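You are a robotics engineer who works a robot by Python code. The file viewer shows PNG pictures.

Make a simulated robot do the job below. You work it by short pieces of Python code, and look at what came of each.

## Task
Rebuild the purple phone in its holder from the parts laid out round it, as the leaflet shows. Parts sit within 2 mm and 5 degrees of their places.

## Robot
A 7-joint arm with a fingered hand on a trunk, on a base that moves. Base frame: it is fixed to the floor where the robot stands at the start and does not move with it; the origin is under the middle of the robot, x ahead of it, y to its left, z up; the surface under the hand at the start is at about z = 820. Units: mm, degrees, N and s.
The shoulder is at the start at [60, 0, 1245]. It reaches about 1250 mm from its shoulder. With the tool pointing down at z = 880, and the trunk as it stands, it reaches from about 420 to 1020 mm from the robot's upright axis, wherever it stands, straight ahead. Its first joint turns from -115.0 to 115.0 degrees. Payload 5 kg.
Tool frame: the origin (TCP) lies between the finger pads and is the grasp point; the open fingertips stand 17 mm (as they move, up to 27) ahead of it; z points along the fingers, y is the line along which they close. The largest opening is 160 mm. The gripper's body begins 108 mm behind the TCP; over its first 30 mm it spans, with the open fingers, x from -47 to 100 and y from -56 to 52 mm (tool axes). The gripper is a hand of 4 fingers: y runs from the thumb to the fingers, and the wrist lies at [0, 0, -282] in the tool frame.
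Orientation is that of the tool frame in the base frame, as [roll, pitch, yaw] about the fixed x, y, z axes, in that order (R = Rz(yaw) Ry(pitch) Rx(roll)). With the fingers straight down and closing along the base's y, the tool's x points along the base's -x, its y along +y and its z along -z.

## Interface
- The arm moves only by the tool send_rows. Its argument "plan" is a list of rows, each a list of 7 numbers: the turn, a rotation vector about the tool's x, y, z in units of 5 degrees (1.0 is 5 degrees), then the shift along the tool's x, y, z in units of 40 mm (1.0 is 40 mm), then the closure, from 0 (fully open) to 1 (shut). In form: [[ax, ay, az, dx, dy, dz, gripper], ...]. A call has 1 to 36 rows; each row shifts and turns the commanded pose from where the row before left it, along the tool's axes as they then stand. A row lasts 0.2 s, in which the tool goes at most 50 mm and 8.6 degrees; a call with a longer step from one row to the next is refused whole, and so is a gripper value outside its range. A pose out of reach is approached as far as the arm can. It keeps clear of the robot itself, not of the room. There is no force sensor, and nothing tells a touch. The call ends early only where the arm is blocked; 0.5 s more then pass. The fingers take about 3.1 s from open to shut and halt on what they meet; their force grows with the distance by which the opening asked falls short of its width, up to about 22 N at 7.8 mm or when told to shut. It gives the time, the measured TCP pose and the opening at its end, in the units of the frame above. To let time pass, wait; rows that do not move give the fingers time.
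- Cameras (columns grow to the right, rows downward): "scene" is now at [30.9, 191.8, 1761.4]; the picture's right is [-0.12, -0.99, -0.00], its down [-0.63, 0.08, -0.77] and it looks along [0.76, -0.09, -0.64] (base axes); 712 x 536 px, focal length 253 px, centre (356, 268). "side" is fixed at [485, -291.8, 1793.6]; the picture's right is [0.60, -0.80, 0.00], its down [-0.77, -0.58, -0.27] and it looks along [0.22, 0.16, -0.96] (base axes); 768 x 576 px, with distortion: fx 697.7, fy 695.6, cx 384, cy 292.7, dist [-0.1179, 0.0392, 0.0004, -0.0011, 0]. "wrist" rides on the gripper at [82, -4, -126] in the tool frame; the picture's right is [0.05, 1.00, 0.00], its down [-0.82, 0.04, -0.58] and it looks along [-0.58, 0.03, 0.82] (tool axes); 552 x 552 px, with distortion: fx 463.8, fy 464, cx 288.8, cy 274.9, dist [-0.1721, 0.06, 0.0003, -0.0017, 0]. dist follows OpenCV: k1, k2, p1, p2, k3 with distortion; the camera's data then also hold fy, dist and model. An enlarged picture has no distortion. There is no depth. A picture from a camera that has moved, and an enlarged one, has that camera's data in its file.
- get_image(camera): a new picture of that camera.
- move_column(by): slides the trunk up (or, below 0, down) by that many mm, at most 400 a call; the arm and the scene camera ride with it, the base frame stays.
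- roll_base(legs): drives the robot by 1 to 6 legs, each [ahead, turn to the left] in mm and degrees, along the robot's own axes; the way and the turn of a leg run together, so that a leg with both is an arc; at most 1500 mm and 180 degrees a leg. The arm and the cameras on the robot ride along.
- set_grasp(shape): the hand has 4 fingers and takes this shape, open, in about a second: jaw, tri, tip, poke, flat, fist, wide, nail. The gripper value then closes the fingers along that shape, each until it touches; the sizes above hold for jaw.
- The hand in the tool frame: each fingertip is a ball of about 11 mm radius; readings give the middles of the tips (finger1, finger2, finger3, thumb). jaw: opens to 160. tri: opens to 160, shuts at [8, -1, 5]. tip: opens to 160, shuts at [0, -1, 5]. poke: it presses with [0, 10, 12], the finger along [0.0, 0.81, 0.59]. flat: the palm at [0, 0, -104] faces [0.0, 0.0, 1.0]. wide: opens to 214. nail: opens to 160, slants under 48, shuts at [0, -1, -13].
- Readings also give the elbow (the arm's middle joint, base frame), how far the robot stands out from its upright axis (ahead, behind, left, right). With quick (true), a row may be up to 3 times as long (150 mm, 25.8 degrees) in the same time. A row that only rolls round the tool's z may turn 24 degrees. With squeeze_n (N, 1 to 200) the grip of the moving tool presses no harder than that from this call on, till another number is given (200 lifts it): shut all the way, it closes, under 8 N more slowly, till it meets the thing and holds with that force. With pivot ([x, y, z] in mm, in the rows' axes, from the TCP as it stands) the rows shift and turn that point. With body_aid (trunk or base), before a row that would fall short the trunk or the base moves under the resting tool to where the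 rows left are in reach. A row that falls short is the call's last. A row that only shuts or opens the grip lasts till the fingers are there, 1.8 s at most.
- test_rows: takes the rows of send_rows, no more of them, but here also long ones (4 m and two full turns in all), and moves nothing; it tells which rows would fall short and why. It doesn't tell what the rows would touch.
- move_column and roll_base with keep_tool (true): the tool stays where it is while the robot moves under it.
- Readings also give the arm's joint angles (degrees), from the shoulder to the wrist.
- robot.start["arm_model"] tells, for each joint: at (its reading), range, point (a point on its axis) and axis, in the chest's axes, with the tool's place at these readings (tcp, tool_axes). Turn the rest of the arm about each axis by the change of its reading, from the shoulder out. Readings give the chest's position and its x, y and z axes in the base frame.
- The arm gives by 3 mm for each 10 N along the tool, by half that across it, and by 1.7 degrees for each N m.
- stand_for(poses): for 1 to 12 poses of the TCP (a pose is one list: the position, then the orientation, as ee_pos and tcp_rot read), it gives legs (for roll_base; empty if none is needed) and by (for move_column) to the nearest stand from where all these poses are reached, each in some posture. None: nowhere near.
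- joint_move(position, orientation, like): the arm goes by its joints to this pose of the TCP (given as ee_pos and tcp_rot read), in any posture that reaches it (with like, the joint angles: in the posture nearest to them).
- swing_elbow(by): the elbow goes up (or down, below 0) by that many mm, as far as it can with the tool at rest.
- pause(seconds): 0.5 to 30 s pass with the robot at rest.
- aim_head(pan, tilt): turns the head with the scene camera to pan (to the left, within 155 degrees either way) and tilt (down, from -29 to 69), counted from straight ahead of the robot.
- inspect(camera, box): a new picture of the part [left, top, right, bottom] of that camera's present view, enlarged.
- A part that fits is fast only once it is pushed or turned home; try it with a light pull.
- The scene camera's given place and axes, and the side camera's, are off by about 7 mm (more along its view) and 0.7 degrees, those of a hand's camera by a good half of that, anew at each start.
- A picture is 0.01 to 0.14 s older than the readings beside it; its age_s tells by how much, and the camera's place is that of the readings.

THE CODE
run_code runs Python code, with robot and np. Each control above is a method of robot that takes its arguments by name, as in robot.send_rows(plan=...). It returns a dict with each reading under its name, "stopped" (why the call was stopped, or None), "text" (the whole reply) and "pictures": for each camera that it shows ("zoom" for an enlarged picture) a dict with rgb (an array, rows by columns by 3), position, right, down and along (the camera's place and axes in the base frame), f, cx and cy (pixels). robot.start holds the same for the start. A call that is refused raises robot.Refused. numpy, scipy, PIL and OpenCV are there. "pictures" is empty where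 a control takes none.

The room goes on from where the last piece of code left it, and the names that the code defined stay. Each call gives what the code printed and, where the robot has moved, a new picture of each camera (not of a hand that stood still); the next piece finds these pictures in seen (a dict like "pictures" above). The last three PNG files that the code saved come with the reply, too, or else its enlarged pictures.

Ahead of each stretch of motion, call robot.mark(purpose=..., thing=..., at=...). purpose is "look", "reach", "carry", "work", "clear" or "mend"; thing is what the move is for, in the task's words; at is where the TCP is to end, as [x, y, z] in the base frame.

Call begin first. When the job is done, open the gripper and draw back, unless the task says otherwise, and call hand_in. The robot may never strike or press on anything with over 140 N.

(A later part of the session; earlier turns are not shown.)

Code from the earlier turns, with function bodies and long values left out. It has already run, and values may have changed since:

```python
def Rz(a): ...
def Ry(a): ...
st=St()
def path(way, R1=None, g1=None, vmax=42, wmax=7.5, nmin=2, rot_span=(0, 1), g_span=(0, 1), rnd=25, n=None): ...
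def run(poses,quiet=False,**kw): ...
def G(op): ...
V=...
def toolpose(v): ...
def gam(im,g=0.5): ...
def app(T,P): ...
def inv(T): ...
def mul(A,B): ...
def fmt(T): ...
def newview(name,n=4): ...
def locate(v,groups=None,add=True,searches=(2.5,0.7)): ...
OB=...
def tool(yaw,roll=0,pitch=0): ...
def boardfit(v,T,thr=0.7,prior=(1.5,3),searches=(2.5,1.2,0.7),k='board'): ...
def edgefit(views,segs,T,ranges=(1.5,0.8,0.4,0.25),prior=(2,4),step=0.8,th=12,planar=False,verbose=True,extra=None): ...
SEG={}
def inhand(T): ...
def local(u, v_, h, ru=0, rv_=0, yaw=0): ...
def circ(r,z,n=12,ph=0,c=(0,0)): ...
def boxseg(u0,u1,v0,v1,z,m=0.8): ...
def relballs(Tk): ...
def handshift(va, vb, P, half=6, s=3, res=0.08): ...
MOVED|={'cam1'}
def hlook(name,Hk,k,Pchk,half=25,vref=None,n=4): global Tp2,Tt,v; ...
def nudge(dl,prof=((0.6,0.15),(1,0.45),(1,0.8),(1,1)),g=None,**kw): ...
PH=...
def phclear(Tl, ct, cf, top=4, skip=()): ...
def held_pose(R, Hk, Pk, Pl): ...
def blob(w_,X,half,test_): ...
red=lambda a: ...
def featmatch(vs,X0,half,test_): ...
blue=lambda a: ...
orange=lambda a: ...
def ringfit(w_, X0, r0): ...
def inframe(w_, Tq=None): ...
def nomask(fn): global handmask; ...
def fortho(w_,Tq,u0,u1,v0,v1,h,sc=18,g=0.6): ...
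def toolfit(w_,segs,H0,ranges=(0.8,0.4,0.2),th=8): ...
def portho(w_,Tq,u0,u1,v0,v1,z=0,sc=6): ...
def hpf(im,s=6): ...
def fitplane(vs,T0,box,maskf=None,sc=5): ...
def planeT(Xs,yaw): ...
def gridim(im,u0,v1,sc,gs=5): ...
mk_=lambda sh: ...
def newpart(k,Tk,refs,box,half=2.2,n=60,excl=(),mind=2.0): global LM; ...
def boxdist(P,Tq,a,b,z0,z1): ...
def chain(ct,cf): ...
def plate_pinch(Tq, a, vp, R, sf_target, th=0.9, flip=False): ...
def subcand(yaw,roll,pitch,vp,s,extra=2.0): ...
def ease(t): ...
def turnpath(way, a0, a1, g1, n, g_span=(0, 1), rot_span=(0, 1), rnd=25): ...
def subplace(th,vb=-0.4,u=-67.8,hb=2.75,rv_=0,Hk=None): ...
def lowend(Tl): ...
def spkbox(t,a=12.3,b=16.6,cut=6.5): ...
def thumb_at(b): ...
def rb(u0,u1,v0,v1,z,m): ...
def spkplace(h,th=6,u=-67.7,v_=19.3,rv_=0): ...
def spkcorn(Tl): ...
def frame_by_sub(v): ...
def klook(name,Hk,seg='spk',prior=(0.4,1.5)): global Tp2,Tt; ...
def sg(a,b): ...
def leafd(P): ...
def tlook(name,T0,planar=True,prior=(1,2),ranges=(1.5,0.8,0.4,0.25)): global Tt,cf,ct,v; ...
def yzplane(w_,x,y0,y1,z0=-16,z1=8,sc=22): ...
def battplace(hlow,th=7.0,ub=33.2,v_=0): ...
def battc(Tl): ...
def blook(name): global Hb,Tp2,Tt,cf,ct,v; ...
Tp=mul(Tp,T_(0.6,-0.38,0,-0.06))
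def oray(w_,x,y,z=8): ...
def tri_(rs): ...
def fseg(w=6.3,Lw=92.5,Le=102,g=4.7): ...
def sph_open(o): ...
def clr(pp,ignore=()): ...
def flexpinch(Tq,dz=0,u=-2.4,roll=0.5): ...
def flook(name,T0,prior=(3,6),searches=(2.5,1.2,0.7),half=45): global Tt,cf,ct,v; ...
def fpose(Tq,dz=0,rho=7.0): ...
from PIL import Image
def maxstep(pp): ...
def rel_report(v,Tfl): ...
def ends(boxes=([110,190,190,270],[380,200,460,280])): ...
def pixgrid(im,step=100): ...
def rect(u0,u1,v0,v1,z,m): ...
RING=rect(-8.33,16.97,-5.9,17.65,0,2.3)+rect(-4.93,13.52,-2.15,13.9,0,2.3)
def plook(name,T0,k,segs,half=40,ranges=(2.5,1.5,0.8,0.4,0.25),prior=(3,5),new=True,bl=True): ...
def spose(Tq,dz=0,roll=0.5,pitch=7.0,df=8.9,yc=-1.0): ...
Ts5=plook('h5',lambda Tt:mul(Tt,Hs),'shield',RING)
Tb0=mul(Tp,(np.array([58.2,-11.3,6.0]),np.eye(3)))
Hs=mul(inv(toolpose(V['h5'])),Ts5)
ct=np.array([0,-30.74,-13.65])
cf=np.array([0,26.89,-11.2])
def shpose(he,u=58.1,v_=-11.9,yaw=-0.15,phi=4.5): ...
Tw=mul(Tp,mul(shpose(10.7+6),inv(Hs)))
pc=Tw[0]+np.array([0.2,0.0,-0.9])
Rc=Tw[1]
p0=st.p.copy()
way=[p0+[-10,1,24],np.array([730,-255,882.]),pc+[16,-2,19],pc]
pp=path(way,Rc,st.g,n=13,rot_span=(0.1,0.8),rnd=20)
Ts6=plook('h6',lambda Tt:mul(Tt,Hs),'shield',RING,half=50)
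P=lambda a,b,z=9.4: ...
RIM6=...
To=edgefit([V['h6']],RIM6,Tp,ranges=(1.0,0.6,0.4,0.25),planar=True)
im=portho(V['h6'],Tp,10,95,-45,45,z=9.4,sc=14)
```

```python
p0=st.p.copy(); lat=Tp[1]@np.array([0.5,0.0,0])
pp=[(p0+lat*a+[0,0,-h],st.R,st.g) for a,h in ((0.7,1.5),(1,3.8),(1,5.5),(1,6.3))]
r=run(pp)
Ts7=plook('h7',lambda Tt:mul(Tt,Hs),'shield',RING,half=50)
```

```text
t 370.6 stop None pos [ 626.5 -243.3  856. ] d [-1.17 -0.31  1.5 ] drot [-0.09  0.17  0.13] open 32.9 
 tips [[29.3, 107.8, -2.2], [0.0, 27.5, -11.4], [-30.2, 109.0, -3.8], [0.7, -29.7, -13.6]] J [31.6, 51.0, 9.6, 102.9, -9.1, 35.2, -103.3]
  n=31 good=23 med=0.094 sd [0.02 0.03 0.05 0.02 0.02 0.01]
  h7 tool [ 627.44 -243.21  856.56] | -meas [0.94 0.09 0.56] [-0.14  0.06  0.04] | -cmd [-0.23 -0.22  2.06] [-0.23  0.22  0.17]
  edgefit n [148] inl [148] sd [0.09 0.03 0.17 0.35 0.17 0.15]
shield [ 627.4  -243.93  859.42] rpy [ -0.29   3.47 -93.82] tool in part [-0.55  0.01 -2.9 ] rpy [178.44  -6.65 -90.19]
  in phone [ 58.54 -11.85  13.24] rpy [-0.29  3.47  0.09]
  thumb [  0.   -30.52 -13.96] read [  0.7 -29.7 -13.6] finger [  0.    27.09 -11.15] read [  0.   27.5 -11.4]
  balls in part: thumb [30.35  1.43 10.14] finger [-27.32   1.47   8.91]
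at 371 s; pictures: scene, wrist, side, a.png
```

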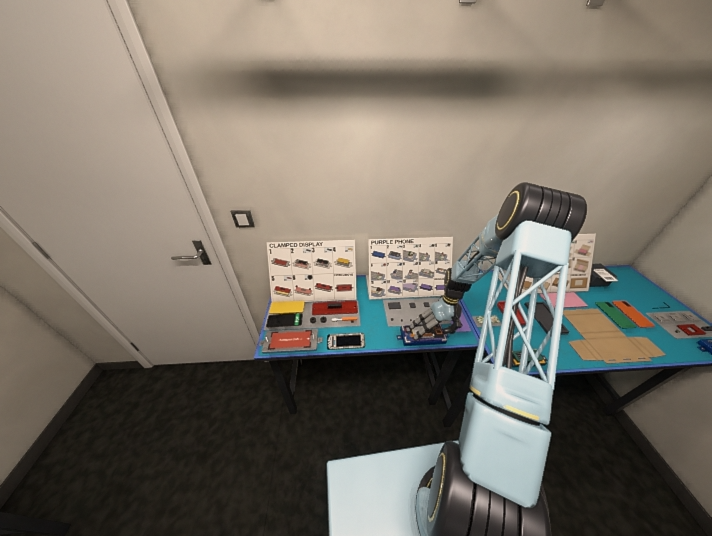

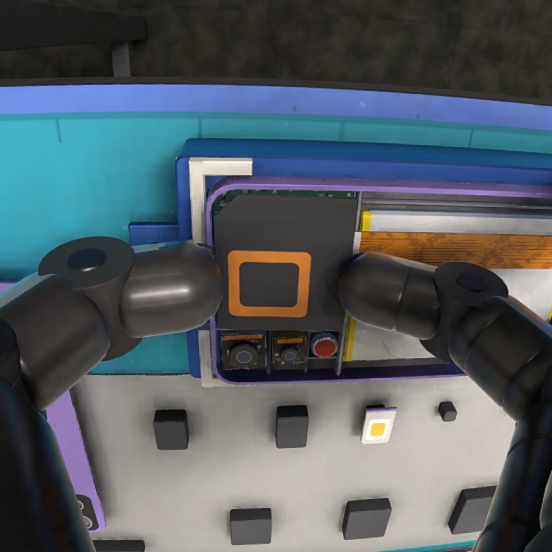

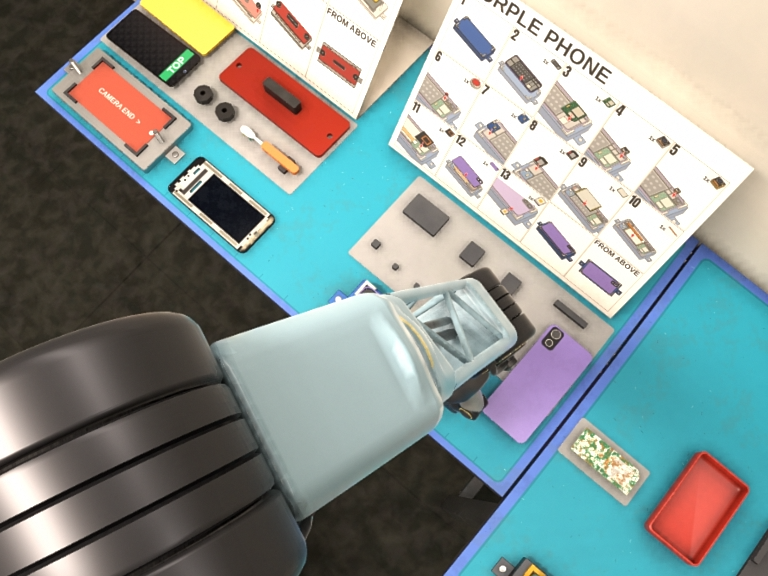

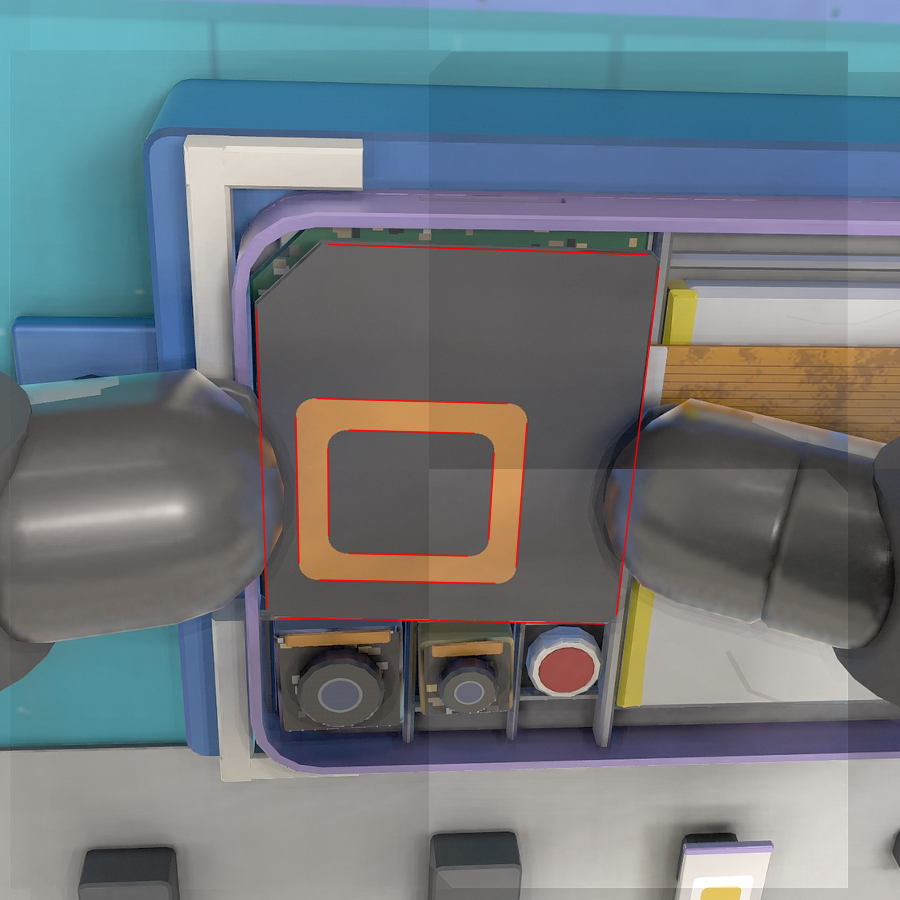

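```python
robot.mark(purpose='clear',thing='shield plate',at=[float(x) for x in st.p+[0,0,20]])
pp=[(st.p+[0,0,h],st.R,G(o)) for o,h in ((33,0.3),(36,0.5),(39,0.6),(39,0.6))]
r=run(pp)
Ts8=plook('h8',mul(Tp,(np.array([58.4,-11.8,10.0]),np.eye(3))),'shield',RING,half=50)
```

```text
t 372.3 stop None pos [ 627.6 -244.4  855.1] d [-0.07 -1.41  0.  ] drot [0.3  0.04 0.18] open 38.9 
 tips [[29.9, 117.6, -9.2], [0.2, 30.1, -11.6], [-30.2, 118.4, -9.5], [0.2, -33.6, -14.2]] J [32.1, 51.2, 10.0, 102.7, -8.9, 35.3, -103.7]
  n=35 good=24 med=0.092 sd [0.02 0.02 0.05 0.01 0.02 0.01]
  h8 tool [ 627.55 -243.35  855.74] | -meas [-0.05  1.05  0.64] [-0.1   0.12 -0.02] | -cmd [-0.12 -0.36  0.64] [0.2  0.16 0.16]
  edgefit n [158] inl [158] sd [0.08 0.02 0.15 0.34 0.17 0.14]
shield [ 628.23 -243.53  856.75] rpy [ -0.03   0.05 -93.34] tool in part [-0.14 -0.68 -1.01] rpy [174.56  -6.88 -90.21]
  in phone [ 58.08 -11.05  10.57] rpy [-0.03  0.05  0.57]
  thumb [  0.   -32.01 -14.8 ] read [  0.2 -33.6 -14.2] finger [  0.    30.62 -10.74] read [  0.2  30.1 -11.6]
  balls in part: thumb [33.13  0.6  10.6 ] finger [-29.6    1.05  12.48]
at 372 s; pictures: scene, wrist, side, a.png
```

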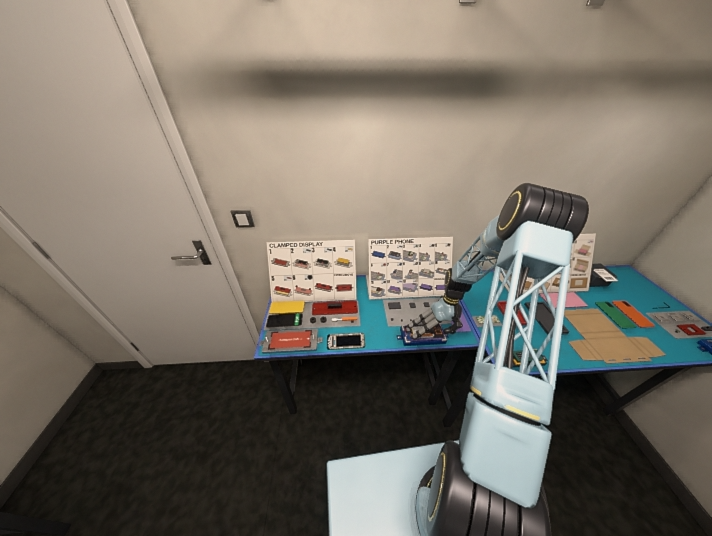

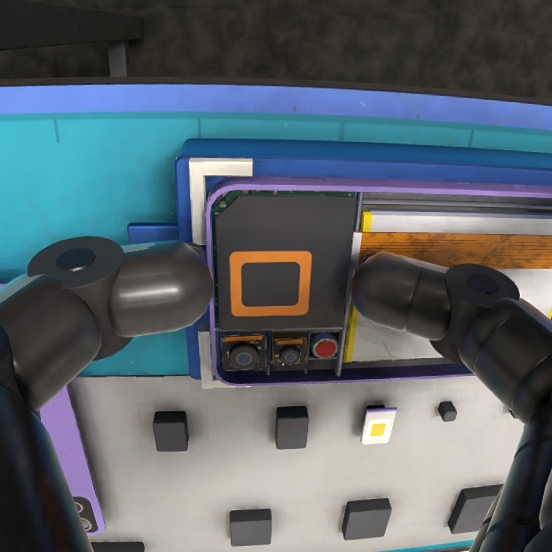

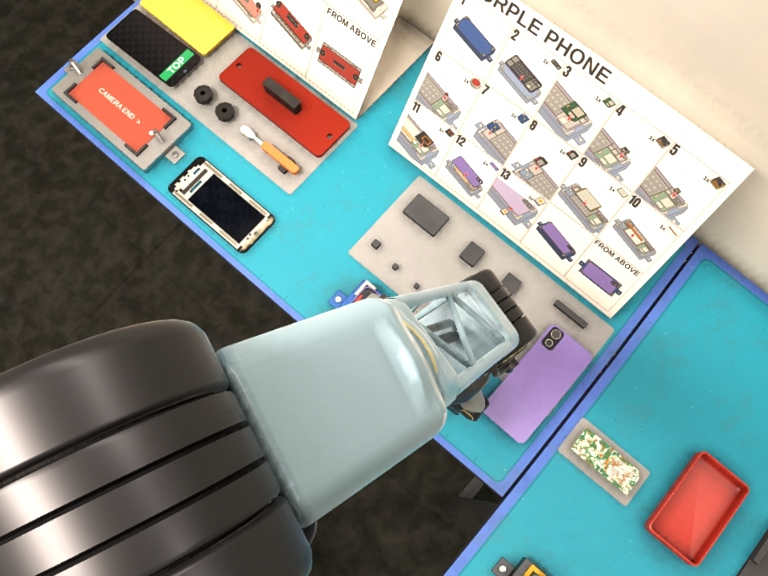

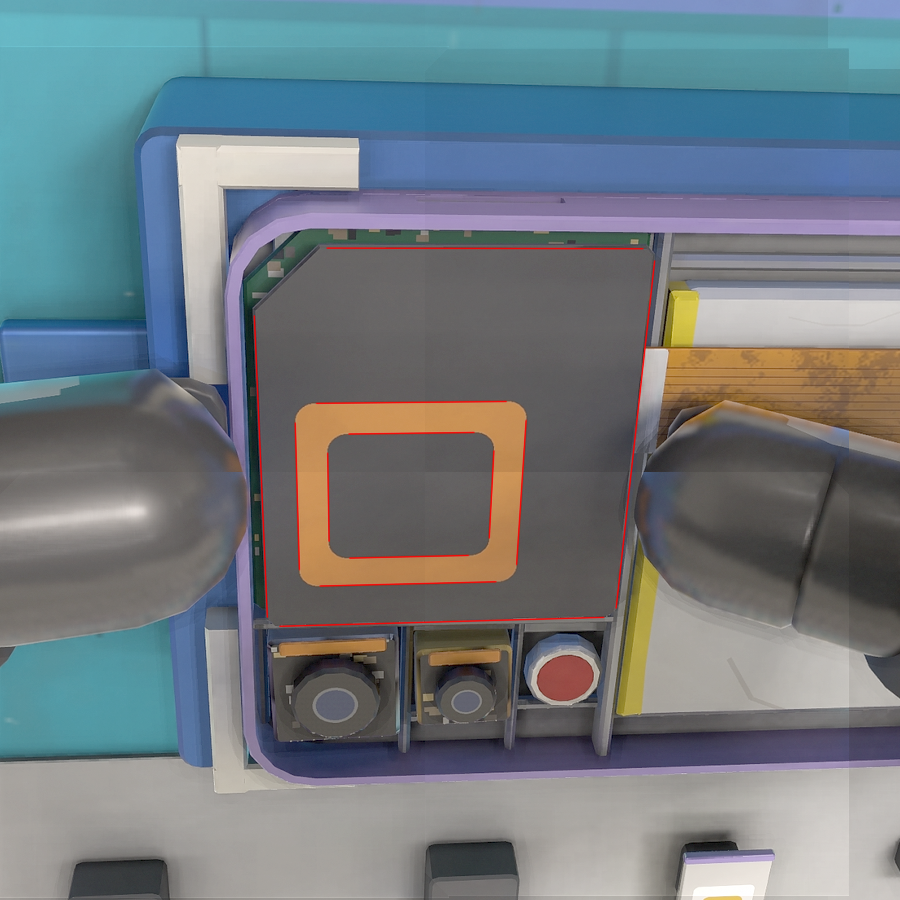

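```python
robot.mark(purpose='work',thing='shield plate',at=[float(x) for x in app(Tp,np.array([56.8,-11.1,8.4]))])
R1=tool(-3.9,0.6,2.0)
off=np.array([0.1,0.3,-0.8])
def Pc(u,v_,h): return app(Tp,np.array([u,v_,h]))+off
from scipy.spatial.transform import Rotation as Ro, Slerp
sl=Slerp([0,1],Ro.from_matrix([st.R,R1]))
seq=[(57.7,-11.6,12.0,0.2,39),(57.4,-11.5,14.5,0.55,34),(57.1,-11.4,15.5,0.9,24),(56.8,-11.3,15.5,1,14),(56.8,-11.3,14.5,1,8),(56.8,-11.3,12.5,1,8),(56.8,-11.3,10.5,1,8),(56.8,-11.3,8.3,1,8),(56.8,-11.3,6.0,1,8),(56.8,-11.3,4.2,1,8),(56.8,-11.3,3.2,1,8)]
pp=[(Pc(u,v_,h),sl(a).as_matrix(),G(o)) for u,v_,h,a,o in seq]
r=run(pp,squeeze_n=200)
SH_OUT=[(P(-19.5,-23.3,-0.15),P(13.3,-23.3,-0.15)),(P(20.87,-16,-0.15),P(20.87,-8,-0.15)),(P(-20.87,-9,-0.15),P(-20.87,-22,-0.15))]
Ts9=plook('h9',mul(Tp,(np.array([58.1,-11.1,9.3]),Rz(0.5))),'shield',RING+SH_OUT,half=50,ranges=(1.5,0.8,0.4,0.25),prior=(1.5,1.5))
```

```text
t 375.0 stop None pos [ 628.4 -243.9  852.6] d [ 0.24 -1.97  4.02] drot [ 0.18 -0.31 -0.13] open 8.7 
 tips [[29.8, 122.7, -13.0], [-1.1, 13.7, -12.1], [-30.4, 123.8, -15.3], [0.1, -14.2, -15.4]] J [28.4, 49.1, 6.6, 107.6, -11.2, 25.9, -99.8]
  n=29 good=19 med=0.096 sd [0.02 0.03 0.04 0.03 0.02 0.01]
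  h9 tool [ 628.42 -242.56  853.02] | -meas [0.02 1.34 0.42] [-0.1   0.15  0.03] | -cmd [ 0.25 -0.63  4.44] [ 0.08 -0.16 -0.1 ]
  edgefit n [98] inl [72] sd [0.06 0.05 0.11 0.84 0.13 0.37]
shield [ 627.14 -243.7   857.  ] rpy [ -0.1   -1.2  -93.88] tool in part [-1.31  1.2  -3.96] rpy [178.11  -1.75 -90.06]
  in phone [ 58.33 -12.12  10.82] rpy [-0.1  -1.2   0.03]
  thumb [  0.   -15.84 -14.75] read [  0.1 -14.2 -15.4] finger [  0.    14.76 -12.23] read [ -1.1  13.7 -12.1]
  balls in part: thumb [15.01  1.62 10.25] finger [-15.66   1.61   8.74]
at 375 s; pictures: scene, wrist, side, a.png
```

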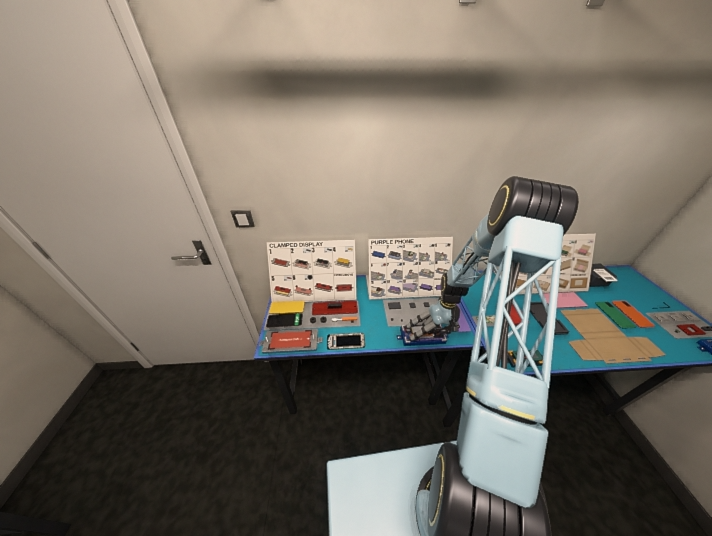

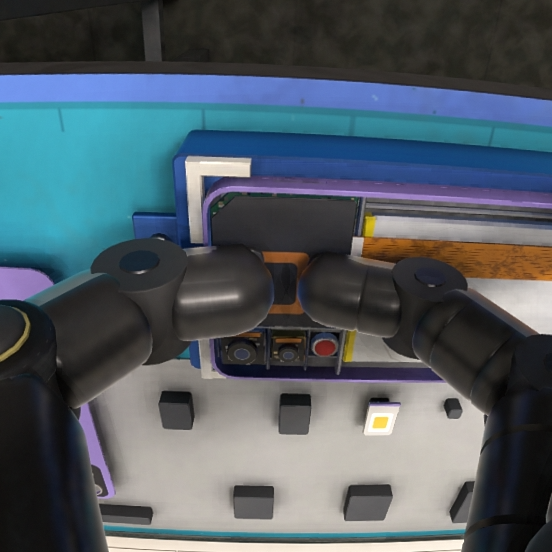

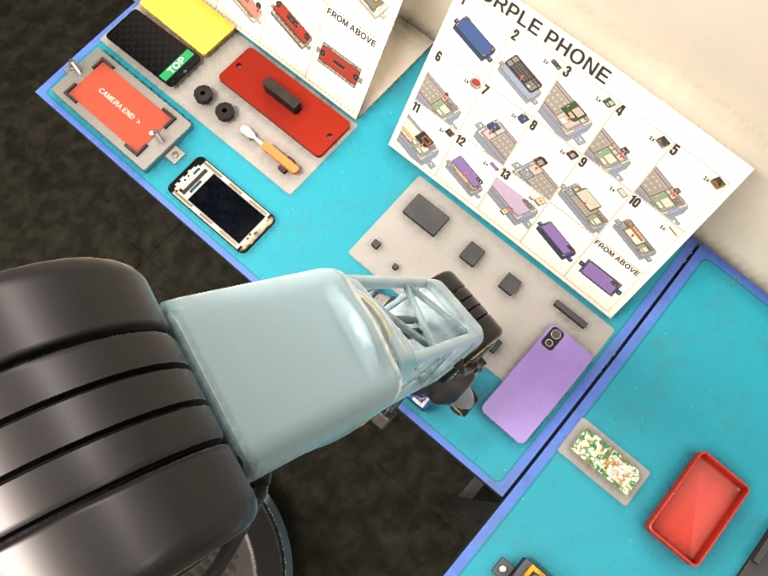

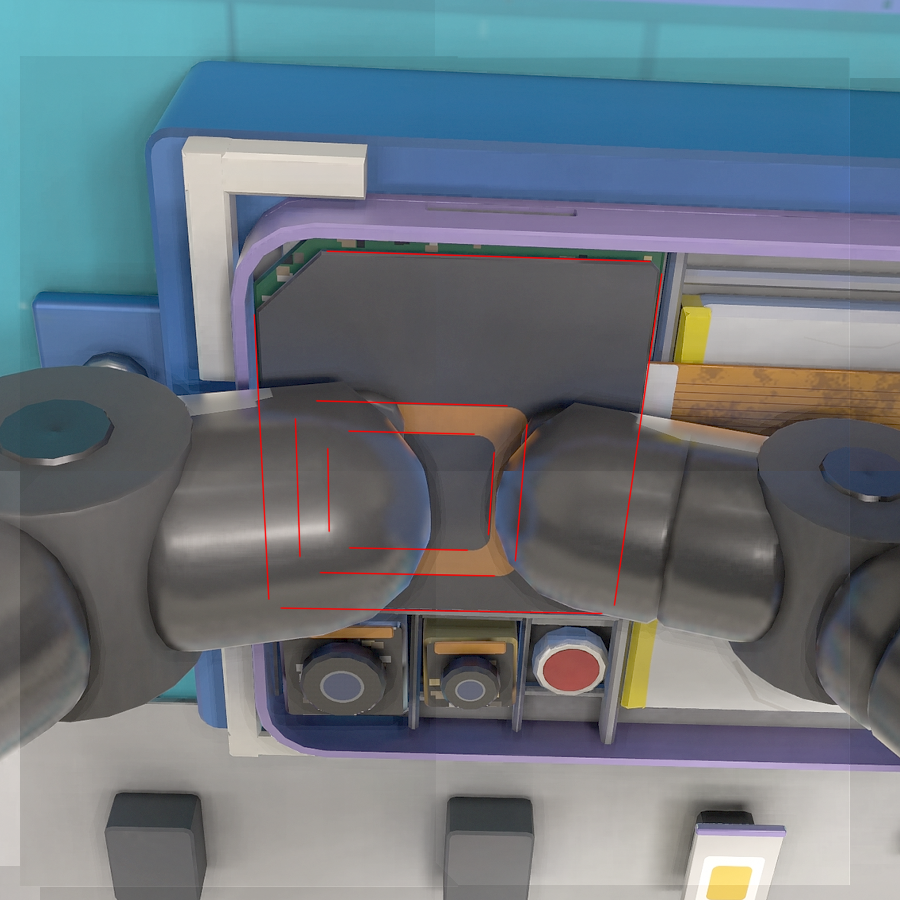

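```python
robot.mark(purpose='clear',thing='shield plate',at=[float(x) for x in st.p+[0,0,28]])
p0=st.p.copy()
pp=[(p0+[0,0,h],st.R,G(o)) for h,o in ((4,8),(10,8),(17,16),(23,28),(27,38),(28,40))]
r=run(pp)
Ts10=plook('h10',mul(Tp,(np.array([58.2,-11.2,9.0]),Rz(0.3))),'shield',RING,half=50)
To=edgefit([V['h10']],RIM6,Tp,ranges=(1.0,0.6,0.4,0.25),planar=True)
print(fmt(mul(inv(Tp),To))); print('shield in frame',fmt(mul(inv(To),Ts10)))
```

```text
t 376.8 stop None pos [ 628.5 -242.7  877.5] d [ 0.34 -0.77  0.92] drot [ 0.3  -0.02 -0.23] open 32.0 
 tips [[29.8, 124.1, -15.3], [0.6, 28.7, -10.6], [-30.4, 123.8, -15.3], [0.2, -31.3, -13.1]] J [28.1, 46.7, 6.2, 108.2, -9.4, 27.7, -101.4]
  n=47 good=35 med=0.089 sd [0.02 0.02 0.04 0.01 0.01 0.01]
  h10 tool [ 628.15 -242.47  877.69] | -meas [-0.35  0.23  0.19] [-0.06 -0.03  0.13] | -cmd [-0.01 -0.54  1.11] [ 0.23 -0.05 -0.1 ]
  edgefit n [158] inl [158] sd [0.09 0.02 0.17 0.35 0.16 0.14]
shield [ 628.36 -243.75  855.52] rpy [ -0.    -0.05 -93.29] tool in part [-1.25 -0.28 22.17] rpy [179.11  -1.96 -90.68]
  in phone [ 58.3  -10.9    9.34] rpy [-0.   -0.05  0.62]
  thumb [  0.   -32.44 -13.58] read [  0.2 -31.3 -13.1] finger [  0.    30.56 -11.22] read [  0.6  28.7 -10.6]
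  balls in part: thumb [31.41 -0.22 35.23] finger [-31.63   0.48  33.86]
  edgefit n [247] inl [200] sd [0.02 0.02 2.   4.   4.   0.03]
[0.13 0.36 0.  ] rpy [0.  0.  0.1]
shield in frame [ 58.15 -11.36   9.34] rpy [-0.   -0.05  0.52]
at 377 s; pictures: scene, wrist, side, a.png
```

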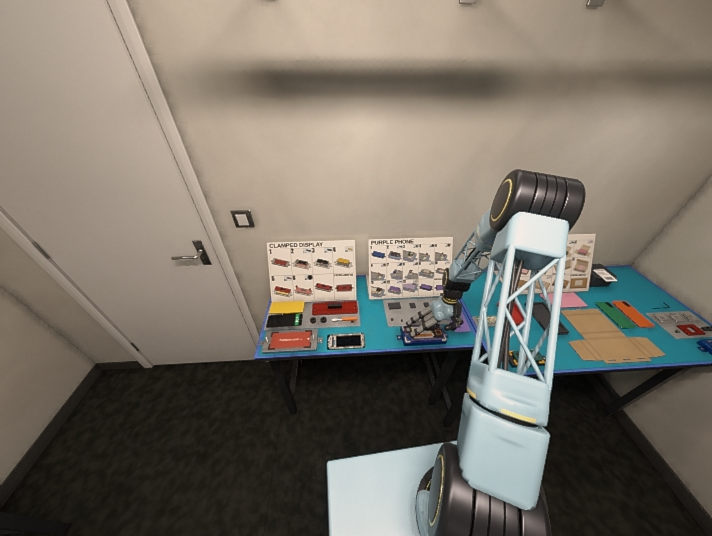

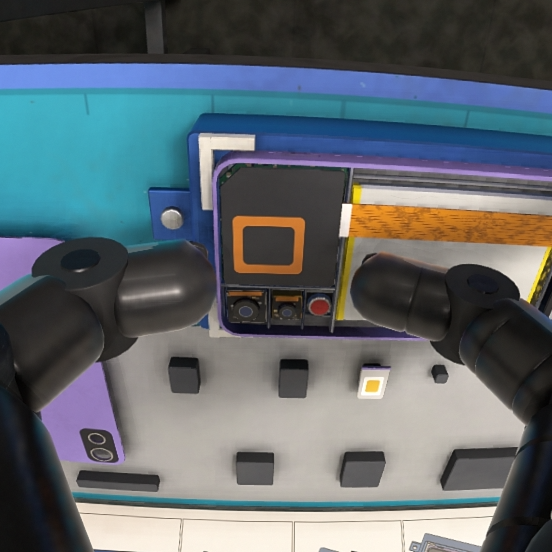

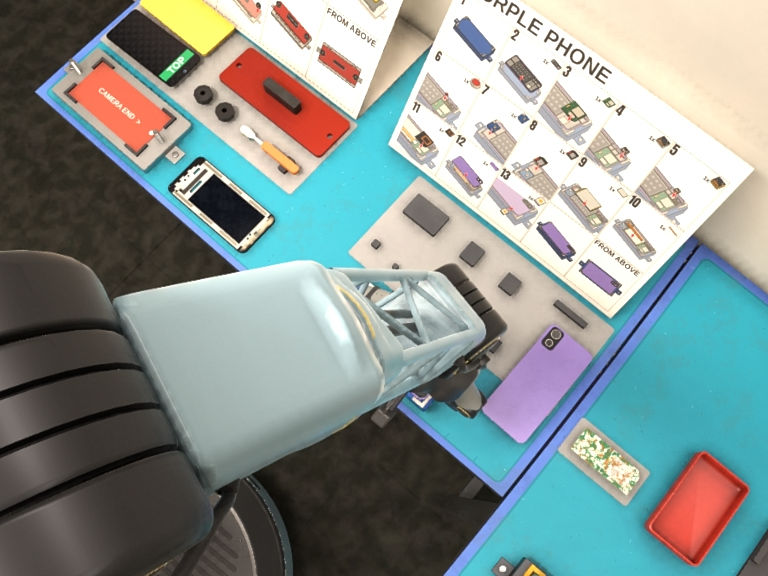

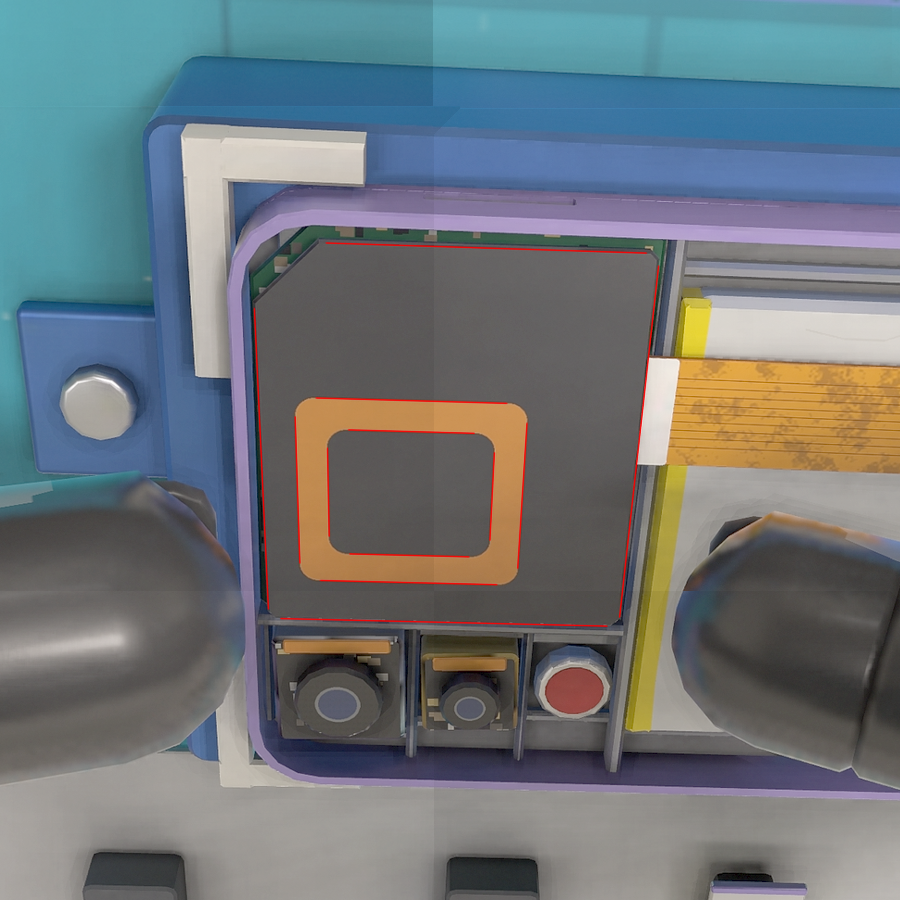

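```python
MOVED.add('shield') if isinstance(MOVED,set) else MOVED.append('shield')
for k,x in list(globals().items()):
    if isinstance(x,tuple) and len(x)==2 and isinstance(x[0],np.ndarray) and x[0].shape==(3,) and isinstance(x[1],np.ndarray) and x[1].shape==(3,3):
        if x[0][2]>800 and x[1][2,2]>0.9 and not k.startswith('Tf') and not k.startswith('Ts'):
            l=mul(inv(Tp),x)
            inph=abs(l[0][0])<85 and abs(l[0][1])<40
            print(k, ('PH '+fmt(l)) if inph else (fmt(x)+' thick %.2f'%(x[0][2]-830.2)))
print(OB)
```

```text
o [ 816.14 -265.92  831.42] rpy [  0.01  -0.01 -90.99] thick 1.22
Th PH [-0.24 -0.04  0.  ] rpy [0.   0.   0.03]
Tn PH [-1.03  0.11  8.45] rpy [-0.15  0.1   0.01]
Tp PH [0. 0. 0.] rpy [0. 0. 0.]
Tb [ 811.3  -204.9   831.19] rpy [  0.     0.   -90.94] thick 0.99
Tb0 PH [ 58.2 -11.3   6. ] rpy [0. 0. 0.]
Tb4 [ 824.75 -108.22  834.45] rpy [  -0.01    0.1  -140.14] thick 4.25
T0b [ 819.06 -203.45  831.36] rpy [  0.05  -0.12 -94.16] thick 1.16
Tbl [ 820.5  -203.57  831.36] rpy [  0.     0.   -95.86] thick 1.16
T0 [ 802.48 -321.1   825.29] rpy [ 12.    -7.   -59.18] thick -4.91
Te [ 818.3 -210.4  830.9] rpy [  -3.3   19.  -104.9] thick 0.70
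Tq PH [-60.73 -15.37  17.4 ] rpy [ 5.   1.2 -0. ]
Tb18 [ 820.7  -210.07  831.59] rpy [  -3.09   20.51 -103.42] thick 1.39
Tb19 [ 818.3  -210.41  831.34] rpy [  -2.38   15.86 -104.93] thick 1.14
T27 [ 821.68 -201.64  831.39] rpy [   0.     -0.08 -106.8 ] thick 1.19
Tgoal PH [69.92 23.26  7.7 ] rpy [0.   0.   0.06]
Thov PH [ 57.61 -11.95  17.  ] rpy [ 0.   -1.5   0.06]
Tp2 PH [-0.6   0.38  0.  ] rpy [0.   0.   0.06]
T34 [ 811.07 -204.94  831.54] rpy [  0.     0.   -91.18] thick 1.34
Tc1 [ 770.85 -103.75  826.79] rpy [  0.    0.  -76.3] thick -3.41
Tc2 [ 768.86 -302.96  826.79] rpy [  0.     0.   -36.24] thick -3.41
Tm [ 732.99 -160.15  833.67] rpy [  0.   0. -90.] thick 3.47
Tpm PH [0.07 0.61 0.59] rpy [-0.24 -0.08 -0.  ]
T1 [ 805.65 -324.71  830.86] rpy [  0.75  -0.3  -60.12] thick 0.66
Tc2p PH [54.52 24.08  9.1 ] rpy [ 3.    2.   -2.93]
T2 [ 805.66 -324.66  830.92] rpy [ -0.77  -0.   -60.17] thick 0.72
Tq_ [ 732.17 -159.48  833.67] rpy [ -0.01   0.05 -89.98] thick 3.47
Tk [ 732.2  -295.37  834.79] rpy [  0.     0.   -91.92] thick 4.59
Tw0 [  0.     0.   830.19] rpy [0. 0. 0.] thick -0.01
Tk5 [ 732.19 -295.36  834.79] rpy [  0.     0.   -91.92] thick 4.59
Tk6 [ 732.15 -295.7   834.76] rpy [ -0.01   1.03 -91.3 ] thick 4.56
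Tk7 [ 731.58 -294.76  842.87] rpy [ -0.05   1.33 -91.28] thick 12.67
Tb1 [ 830.35 -109.43  834.99] rpy [  0.     0.   -93.72] thick 4.79
Tb2 [ 830.38 -109.38  834.99] rpy [  0.     0.   -94.36] thick 4.79
Tb2f [ 830.58 -109.4   834.66] rpy [  0.15   0.08 -93.8 ] thick 4.46
Tb3 [ 824.62 -108.39  834.99] rpy [   0.      0.   -140.01] thick 4.79
Tb5 [ 824.96 -107.97  834.33] rpy [  -0.06    0.   -140.12] thick 4.13
Tb6 [ 824.71 -107.69  834.51] rpy [   0.29    0.34 -140.05] thick 4.31
Tb7 [ 824.26 -107.72  840.4 ] rpy [   0.68    0.06 -140.07] thick 10.20
Tb_ PH [ 58.56 -11.91   6.46] rpy [ 0.12 -0.46 -0.06]
To PH [0.13 0.36 0.  ] rpy [0.  0.  0.1]
{'holder': ((array([ 643.34984502, -185.79941723,  846.35056813]), array([[-0.06722572,  0.99773779,  0.        ],
       [-0.99773779, -0.06722572,  0.        ],
       [ 0.        ,  0.        ,  1.        ]])), 91, 43.2, 25.9), 'brk': ((array([ 643.34984502, -185.79941723,  846.35056813]), array([[-0.06722572,  0.99773779,  0.        ],
       [-0.99773779, -0.06722572,  0.        ],
       [ 0.        ,  0.        ,  1.        ]])), 87, 43, 30.6), 'frame': ((array([ 643.34984502, -185.79941723,  846.35056813]), array([[-0.06722572,  0.99773779,  0.        ],
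       [-0.99773779, -0.06722572,  0.        ],
       [ 0.        ,  0.        ,  1.        ]])), 82.4, 38.4, 35.3), 'shield': ((array([ 816.25261239, -265.66612668,  831.3351311 ]), array([[-0.012217  ,  0.99992537,  0.        ],
       [-0.99992537, -0.012217  , -0.        ],
       [-0.        ,  0.        ,  1.        ]])), 21.5, 24, 11), 'flex': ((array([ 836.3, -366.3,    0. ]), array([[ 0.43680179,  0.89955778,  0.        ],
       [-0.89955778,  0.43680179, -0.        ],
       [-0.        ,  0.        ,  1.        ]])), 55, 6.5, 16), 'sim': ((array([ 732.55064664, -197.74269677,  831.8351311 ]), array([[-0.04361939,  0.99904822,  0.        ],
       [-0.99904822, -0.04361939, -0.        ],
       [-0.        ,  0.        ,  1.        ]])), 8, 12.3, 11.7), 'back': ((array([ 720.57903209, -376.90902952,  831.0351311 ]), array([[ 0.99705275,  0.07671903,  0.        ],
       [-0.07671903,  0.99705275, -0.        ],
       [-0.        ,  0.        ,  1.        ]])), 82, 38, 11.7), 'sub': ((array([ 732.3, -240. ,    0. ]), array([[-0.06801529,  0.99768428,  0.        ],
       [-0.99768428, -0.06801529, -0.        ],
       [-0.        ,  0.        ,  1.        ]])), 7.6, 11.3, 9.9), 'spk': ((array([ 728.2, -297.8,    0. ]), array([[-0.06801529,  0.99768428,  0.        ],
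       [-0.99768428, -0.06801529, -0.        ],
       [-0.        ,  0.        ,  1.        ]])), 7.7, 10.4, 9.9), 'st1': ((array([750., -75.,   0.]), array([[ 0.,  1.,  0.],
       [-1.,  0., -0.],
       [-0.,  0.,  1.]])), 6, 6.5, 9.9), 'st2': ((array([ 739., -118.,    0.]), array([[ 0.,  1.,  0.],
       [-1.,  0., -0.],
       [-0.,  0.,  1.]])), 4.5, 5, 9.9), 'other': ((array([657., 150.,   0.]), array([[-0.0662739 ,  0.99780147,  0.        ],
       [-0.99780147, -0.0662739 , -0.        ],
       [-0.        ,  0.        ,  1.        ]])), 80, 40, 9), 'stB': ((array([ 821.5, -196.5,    0. ]), array([[-0.06801529,  0.99768428,  0.        ],
       [-0.99768428, -0.06801529, -0.        ],
       [-0.        ,  0.        ,  1.        ]])), 13, 14.6, 9.9), 'st3': ((array([ 733., -160.,    0.]), array([[-0.06975647,  0.99756405,  0.        ],
       [-0.99756405, -0.06975647, -0.        ],
       [-0.        ,  0.        ,  1.        ]])), 3.3, 3.3, 9.9), 'stS': ((array([ 728.2, -297.8,    0. ]), array([[-0.06801529,  0.99768428,  0.        ],
       [-0.99768428, -0.06801529, -0.        ],
       [-0.        ,  0.        ,  1.        ]])), 7.7, 10.4, 9.9), 'stBatt': ((array([ 830. , -108.5,    0. ]), array([[-0.06801529,  0.99768428,  0.        ],
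       [-0.99768428, -0.06801529, -0.        ],
       [-0.        ,  0.        ,  1.        ]])), 27, 19, 9.9)}
at 377 s; pictures: none, as the robot has not moved
```

```python
print(SEG.keys()); 
for s in SEG.get('spk',[]): print(s[0].round(1),s[1].round(1))
Tk_in=mul(Tp,(np.array([-67.4,19.9,8.1]),np.eye(3)))
ims=[]
for nm in ('s8','k8','k9','k13','t14','f20'):
    im=portho(V[nm],Tp,-85,-48,-2,40,z=8.1 if nm in('k13','t14','f20') else 2.6,sc=14)
    print(nm,mul(inv(Tp),(V[nm].C,np.eye(3)))[0].round(0))
    ims.append(gridim(gam(im,0.6),-85,40,14,5))
Image.fromarray(np.vstack([np.hstack(ims[:3]),np.hstack(ims[3:])])).save('a.png')
```

```text
dict_keys(['board', 'holder', 'frame', 'cam1', 'cam2', 'motor', 'cam2f', 'sub', 'spk', 'batt', 'flex', 'shield'])
[ -3.2 -11.8   0. ] [  6.7 -11.8   0. ]
[ 8.7 -9.8  0. ] [8.7 4.7 0. ]
[6.7 6.7 0. ] [-3.2  6.7  0. ]
[-5.2  4.7  0. ] [-5.2 -9.8  0. ]
[-11.  -11.7   0. ] [ -8.  -11.7   0. ]
[ -7.6 -11.3   0. ] [-7.6  1.3  0. ]
[-8.   1.7  0. ] [-11.    1.7   0. ]
[-11.4   1.3   0. ] [-11.4 -11.3   0. ]
s8 [-69. -98. 132.]
k8 [-66. -76. 125.]
k9 [-66. -75. 123.]
k13 [-66. -76. 119.]
t14 [ 89.   3. 124.]
f20 [-13.  64. 165.]
at 377 s; pictures: a.png
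```

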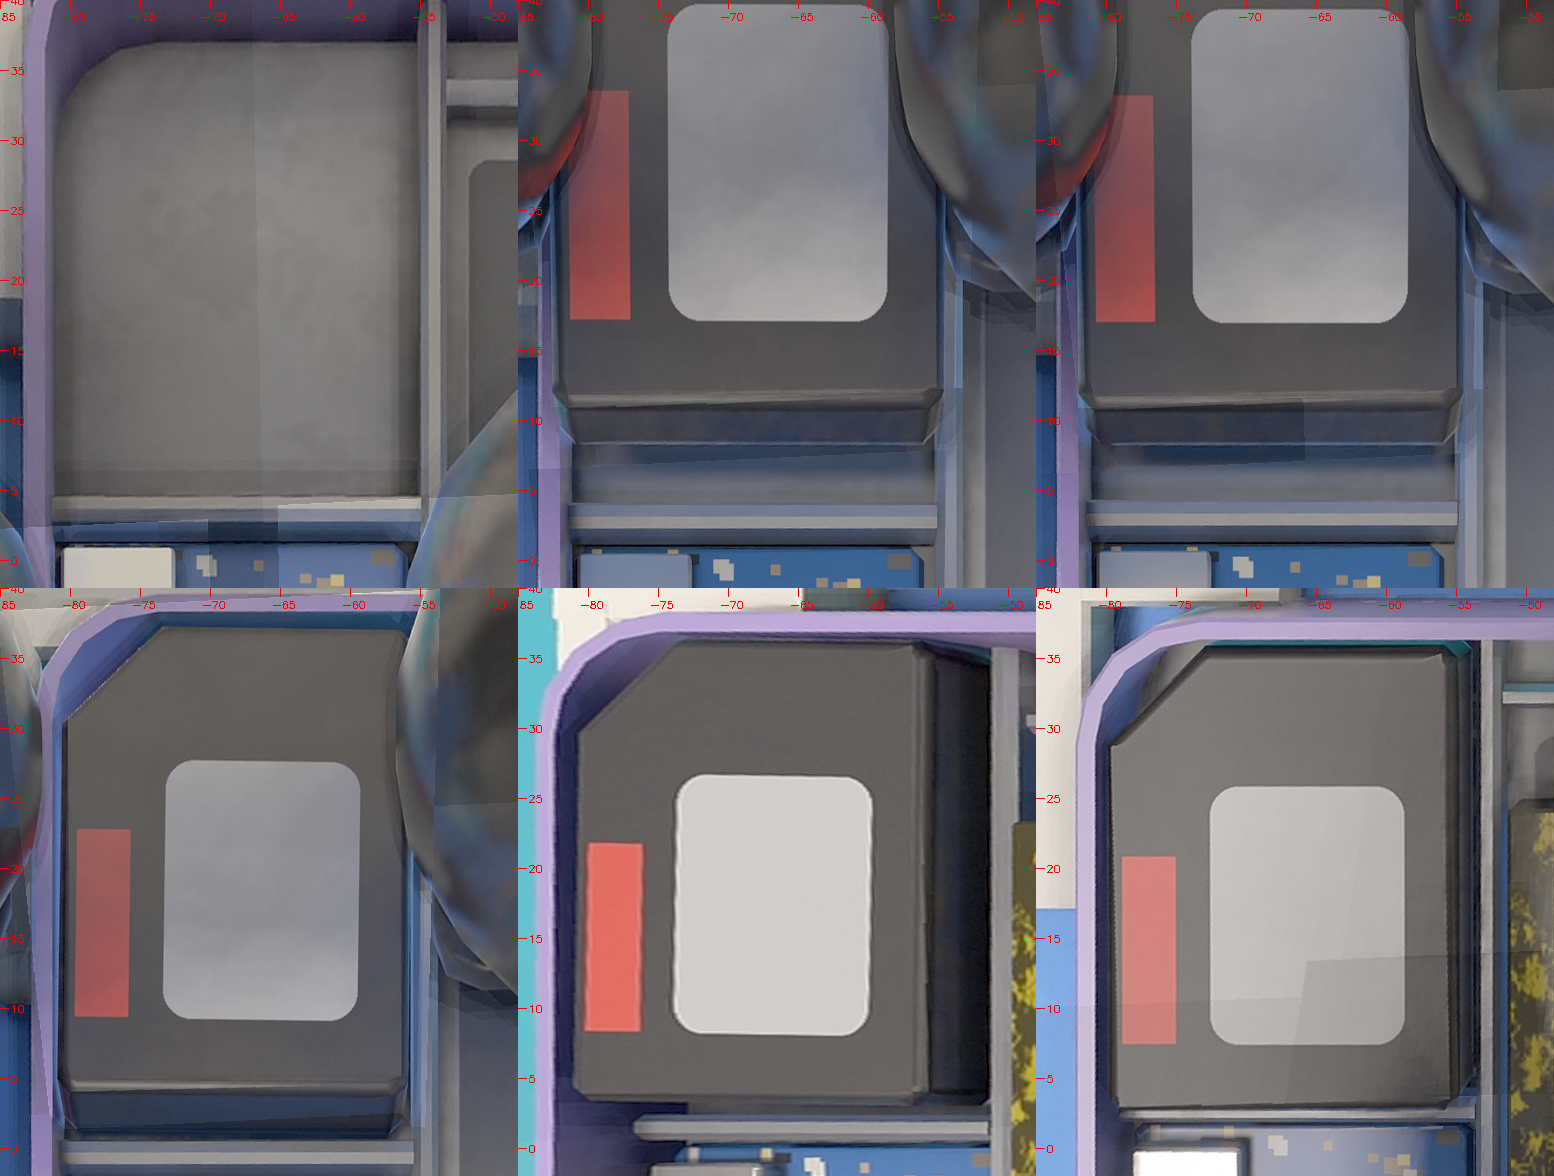

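```python
T0k=mul(Tp,(np.array([-67.9,20.0,8.8]),np.eye(3)))
names=('k13','t14','f18','f19','f20')
for nm in names:
    T=edgefit([V[nm]],SEG['spk'],T0k,ranges=(2,1.2,0.6,0.3),prior=(3,3),verbose=False); print(nm,fmt(mul(inv(Tp),T)))
for ns in (('k13','f20'),('t14','f20'),('k13','t14'),('k13','t14','f18','f20')):
    T=edgefit([V[n] for n in ns],SEG['spk'],T0k,ranges=(2,1.2,0.6,0.3),prior=(3,3)); print(ns,fmt(mul(inv(Tp),T)))
# rim top near the speaker in the same views
RS=[(P(-72,36.47),P(-56,36.47)),(P(-72,37.85),P(-56,37.85)),(P(-80.45,12),P(-80.45,28)),(P(-81.8,12),P(-81.8,28))]
for ns in (('k13','f20'),('t14','f20')):
    T=edgefit([V[n] for n in ns],RS,Tp,ranges=(1,0.6,0.3),prior=(2,0.05)); print('rim',ns,fmt(mul(inv(Tp),T)))
```

```text
k13 [-68.06  20.86   8.22] rpy [-0.02 -0.06 -0.77]
t14 [-68.39  19.9    8.21] rpy [ 0.01 -0.   -0.91]
f18 [-67.93  19.22   7.78] rpy [ 0.26  0.05 -0.42]
f19 [-67.69  19.16   7.81] rpy [ 0.33 -0.21 -0.22]
f20 [-67.42  19.13   8.08] rpy [ 0.15 -0.02  0.07]
  edgefit n [96, 44] inl [72, 14] sd [0.03 0.02 0.04 0.4  0.22 0.23]
('k13', 'f20') [-67.99  19.72   9.53] rpy [-0.79  0.44 -0.33]
  edgefit n [91, 96] inl [75, 81] sd [0.03 0.03 0.04 0.14 0.34 0.24]
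('t14', 'f20') [-67.    19.64   9.24] rpy [-0.96 -0.48  0.48]
  edgefit n [66, 96] inl [65, 96] sd [0.02 0.02 0.03 0.14 0.3  0.18]
('k13', 't14') [-68.06  19.88   8.44] rpy [-0.11 -0.09 -0.79]
  edgefit n [16, 96, 96, 80] inl [1, 84, 38, 21] sd [0.03 0.04 0.04 0.14 0.3  0.22]
('k13', 't14', 'f18', 'f20') [-67.2   19.69   9.12] rpy [ 0.82 -0.25 -1.62]
  edgefit n [53, 80] inl [39, 53] sd [0.06 0.03 0.07 0.05 0.05 0.05]
rim ('k13', 'f20') [0.37 0.14 0.33] rpy [-0.    0.    0.01]
  edgefit n [80, 80] inl [78, 53] sd [0.06 0.04 0.08 0.05 0.05 0.05]
rim ('t14', 'f20') [ 0.31 -0.03  0.21] rpy [0. 0. 0.]
at 377 s; pictures: none, as the robot has not moved
```

```python
R1=tool(-3.9,-2.5,2.0)
Rl=Tp[1].T@R1
bf=np.array([0,30.6,-11.2])
def tcp_for_ball(u,v_,hb): return np.array([u,v_,hb+10.9])-Rl@bf
tl=tcp_for_ball(-66.8,19.5,8.1); print(tl)
robot.mark(purpose='reach',thing='speaker',at=[float(x) for x in app(Tp,tl)])
pc=app(Tp,tcp_for_ball(-66.8,19.5,8.1+4))+off
pp=path([pc+(st.p-pc)*0.3*np.array([1,1,0])+[0,0,13],pc],R1,G(40),n=8,rnd=15)
r=run(pp)
v=newview('p1'); locate(v)
Tk1=plook('p1',T0k,'spk',SEG['spk'],half=40,ranges=(2,1.2,0.6,0.3),prior=(2,2),new=False)
```

```text
[-35.74081714  19.11454648   9.15222942]
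t 379.0 stop None pos [ 663.9 -152.   859.7] d [-0.92 -0.32  1.17] drot [ 0.21  0.09 -0.02] open 37.5 
 tips [[29.8, 124.1, -15.3], [-0.2, 29.6, -11.3], [-30.4, 123.8, -15.3], [0.1, -32.4, -13.8]] J [14.8, 48.6, 2.4, 107.2, -10.3, 26.4, -89.9]
  n=37 good=18 med=0.156 sd [0.02 0.03 0.03 0.02 0.02 0.01]
  p1 tool [ 663.9  -152.19  860.05] | -meas [ 0.   -0.19  0.35] [-0.13  0.15  0.03] | -cmd [-0.91 -0.51  1.52] [0.08 0.23 0.01]
  edgefit n [49] inl [49] sd [0.29 0.15 0.71 1.14 1.7  0.53]
spk [ 667.51 -120.76  854.41] rpy [  0.08  -0.18 -94.11] tool in part [31.63 -1.34  5.54] rpy [-177.75   -2.31  -89.86]
  in phone [-67.08  19.77   8.23] rpy [ 0.08 -0.18 -0.2 ]
  thumb [  0.   -33.14 -13.49] read [  0.1 -32.4 -13.8] finger [  0.    30.77 -10.9 ] read [ -0.2  29.6 -11.3]
  balls in part: thumb [64.21 -0.66 20.31] finger [ 0.45 -1.03 15.22]
at 379 s; pictures: scene, wrist, side, a.png
```

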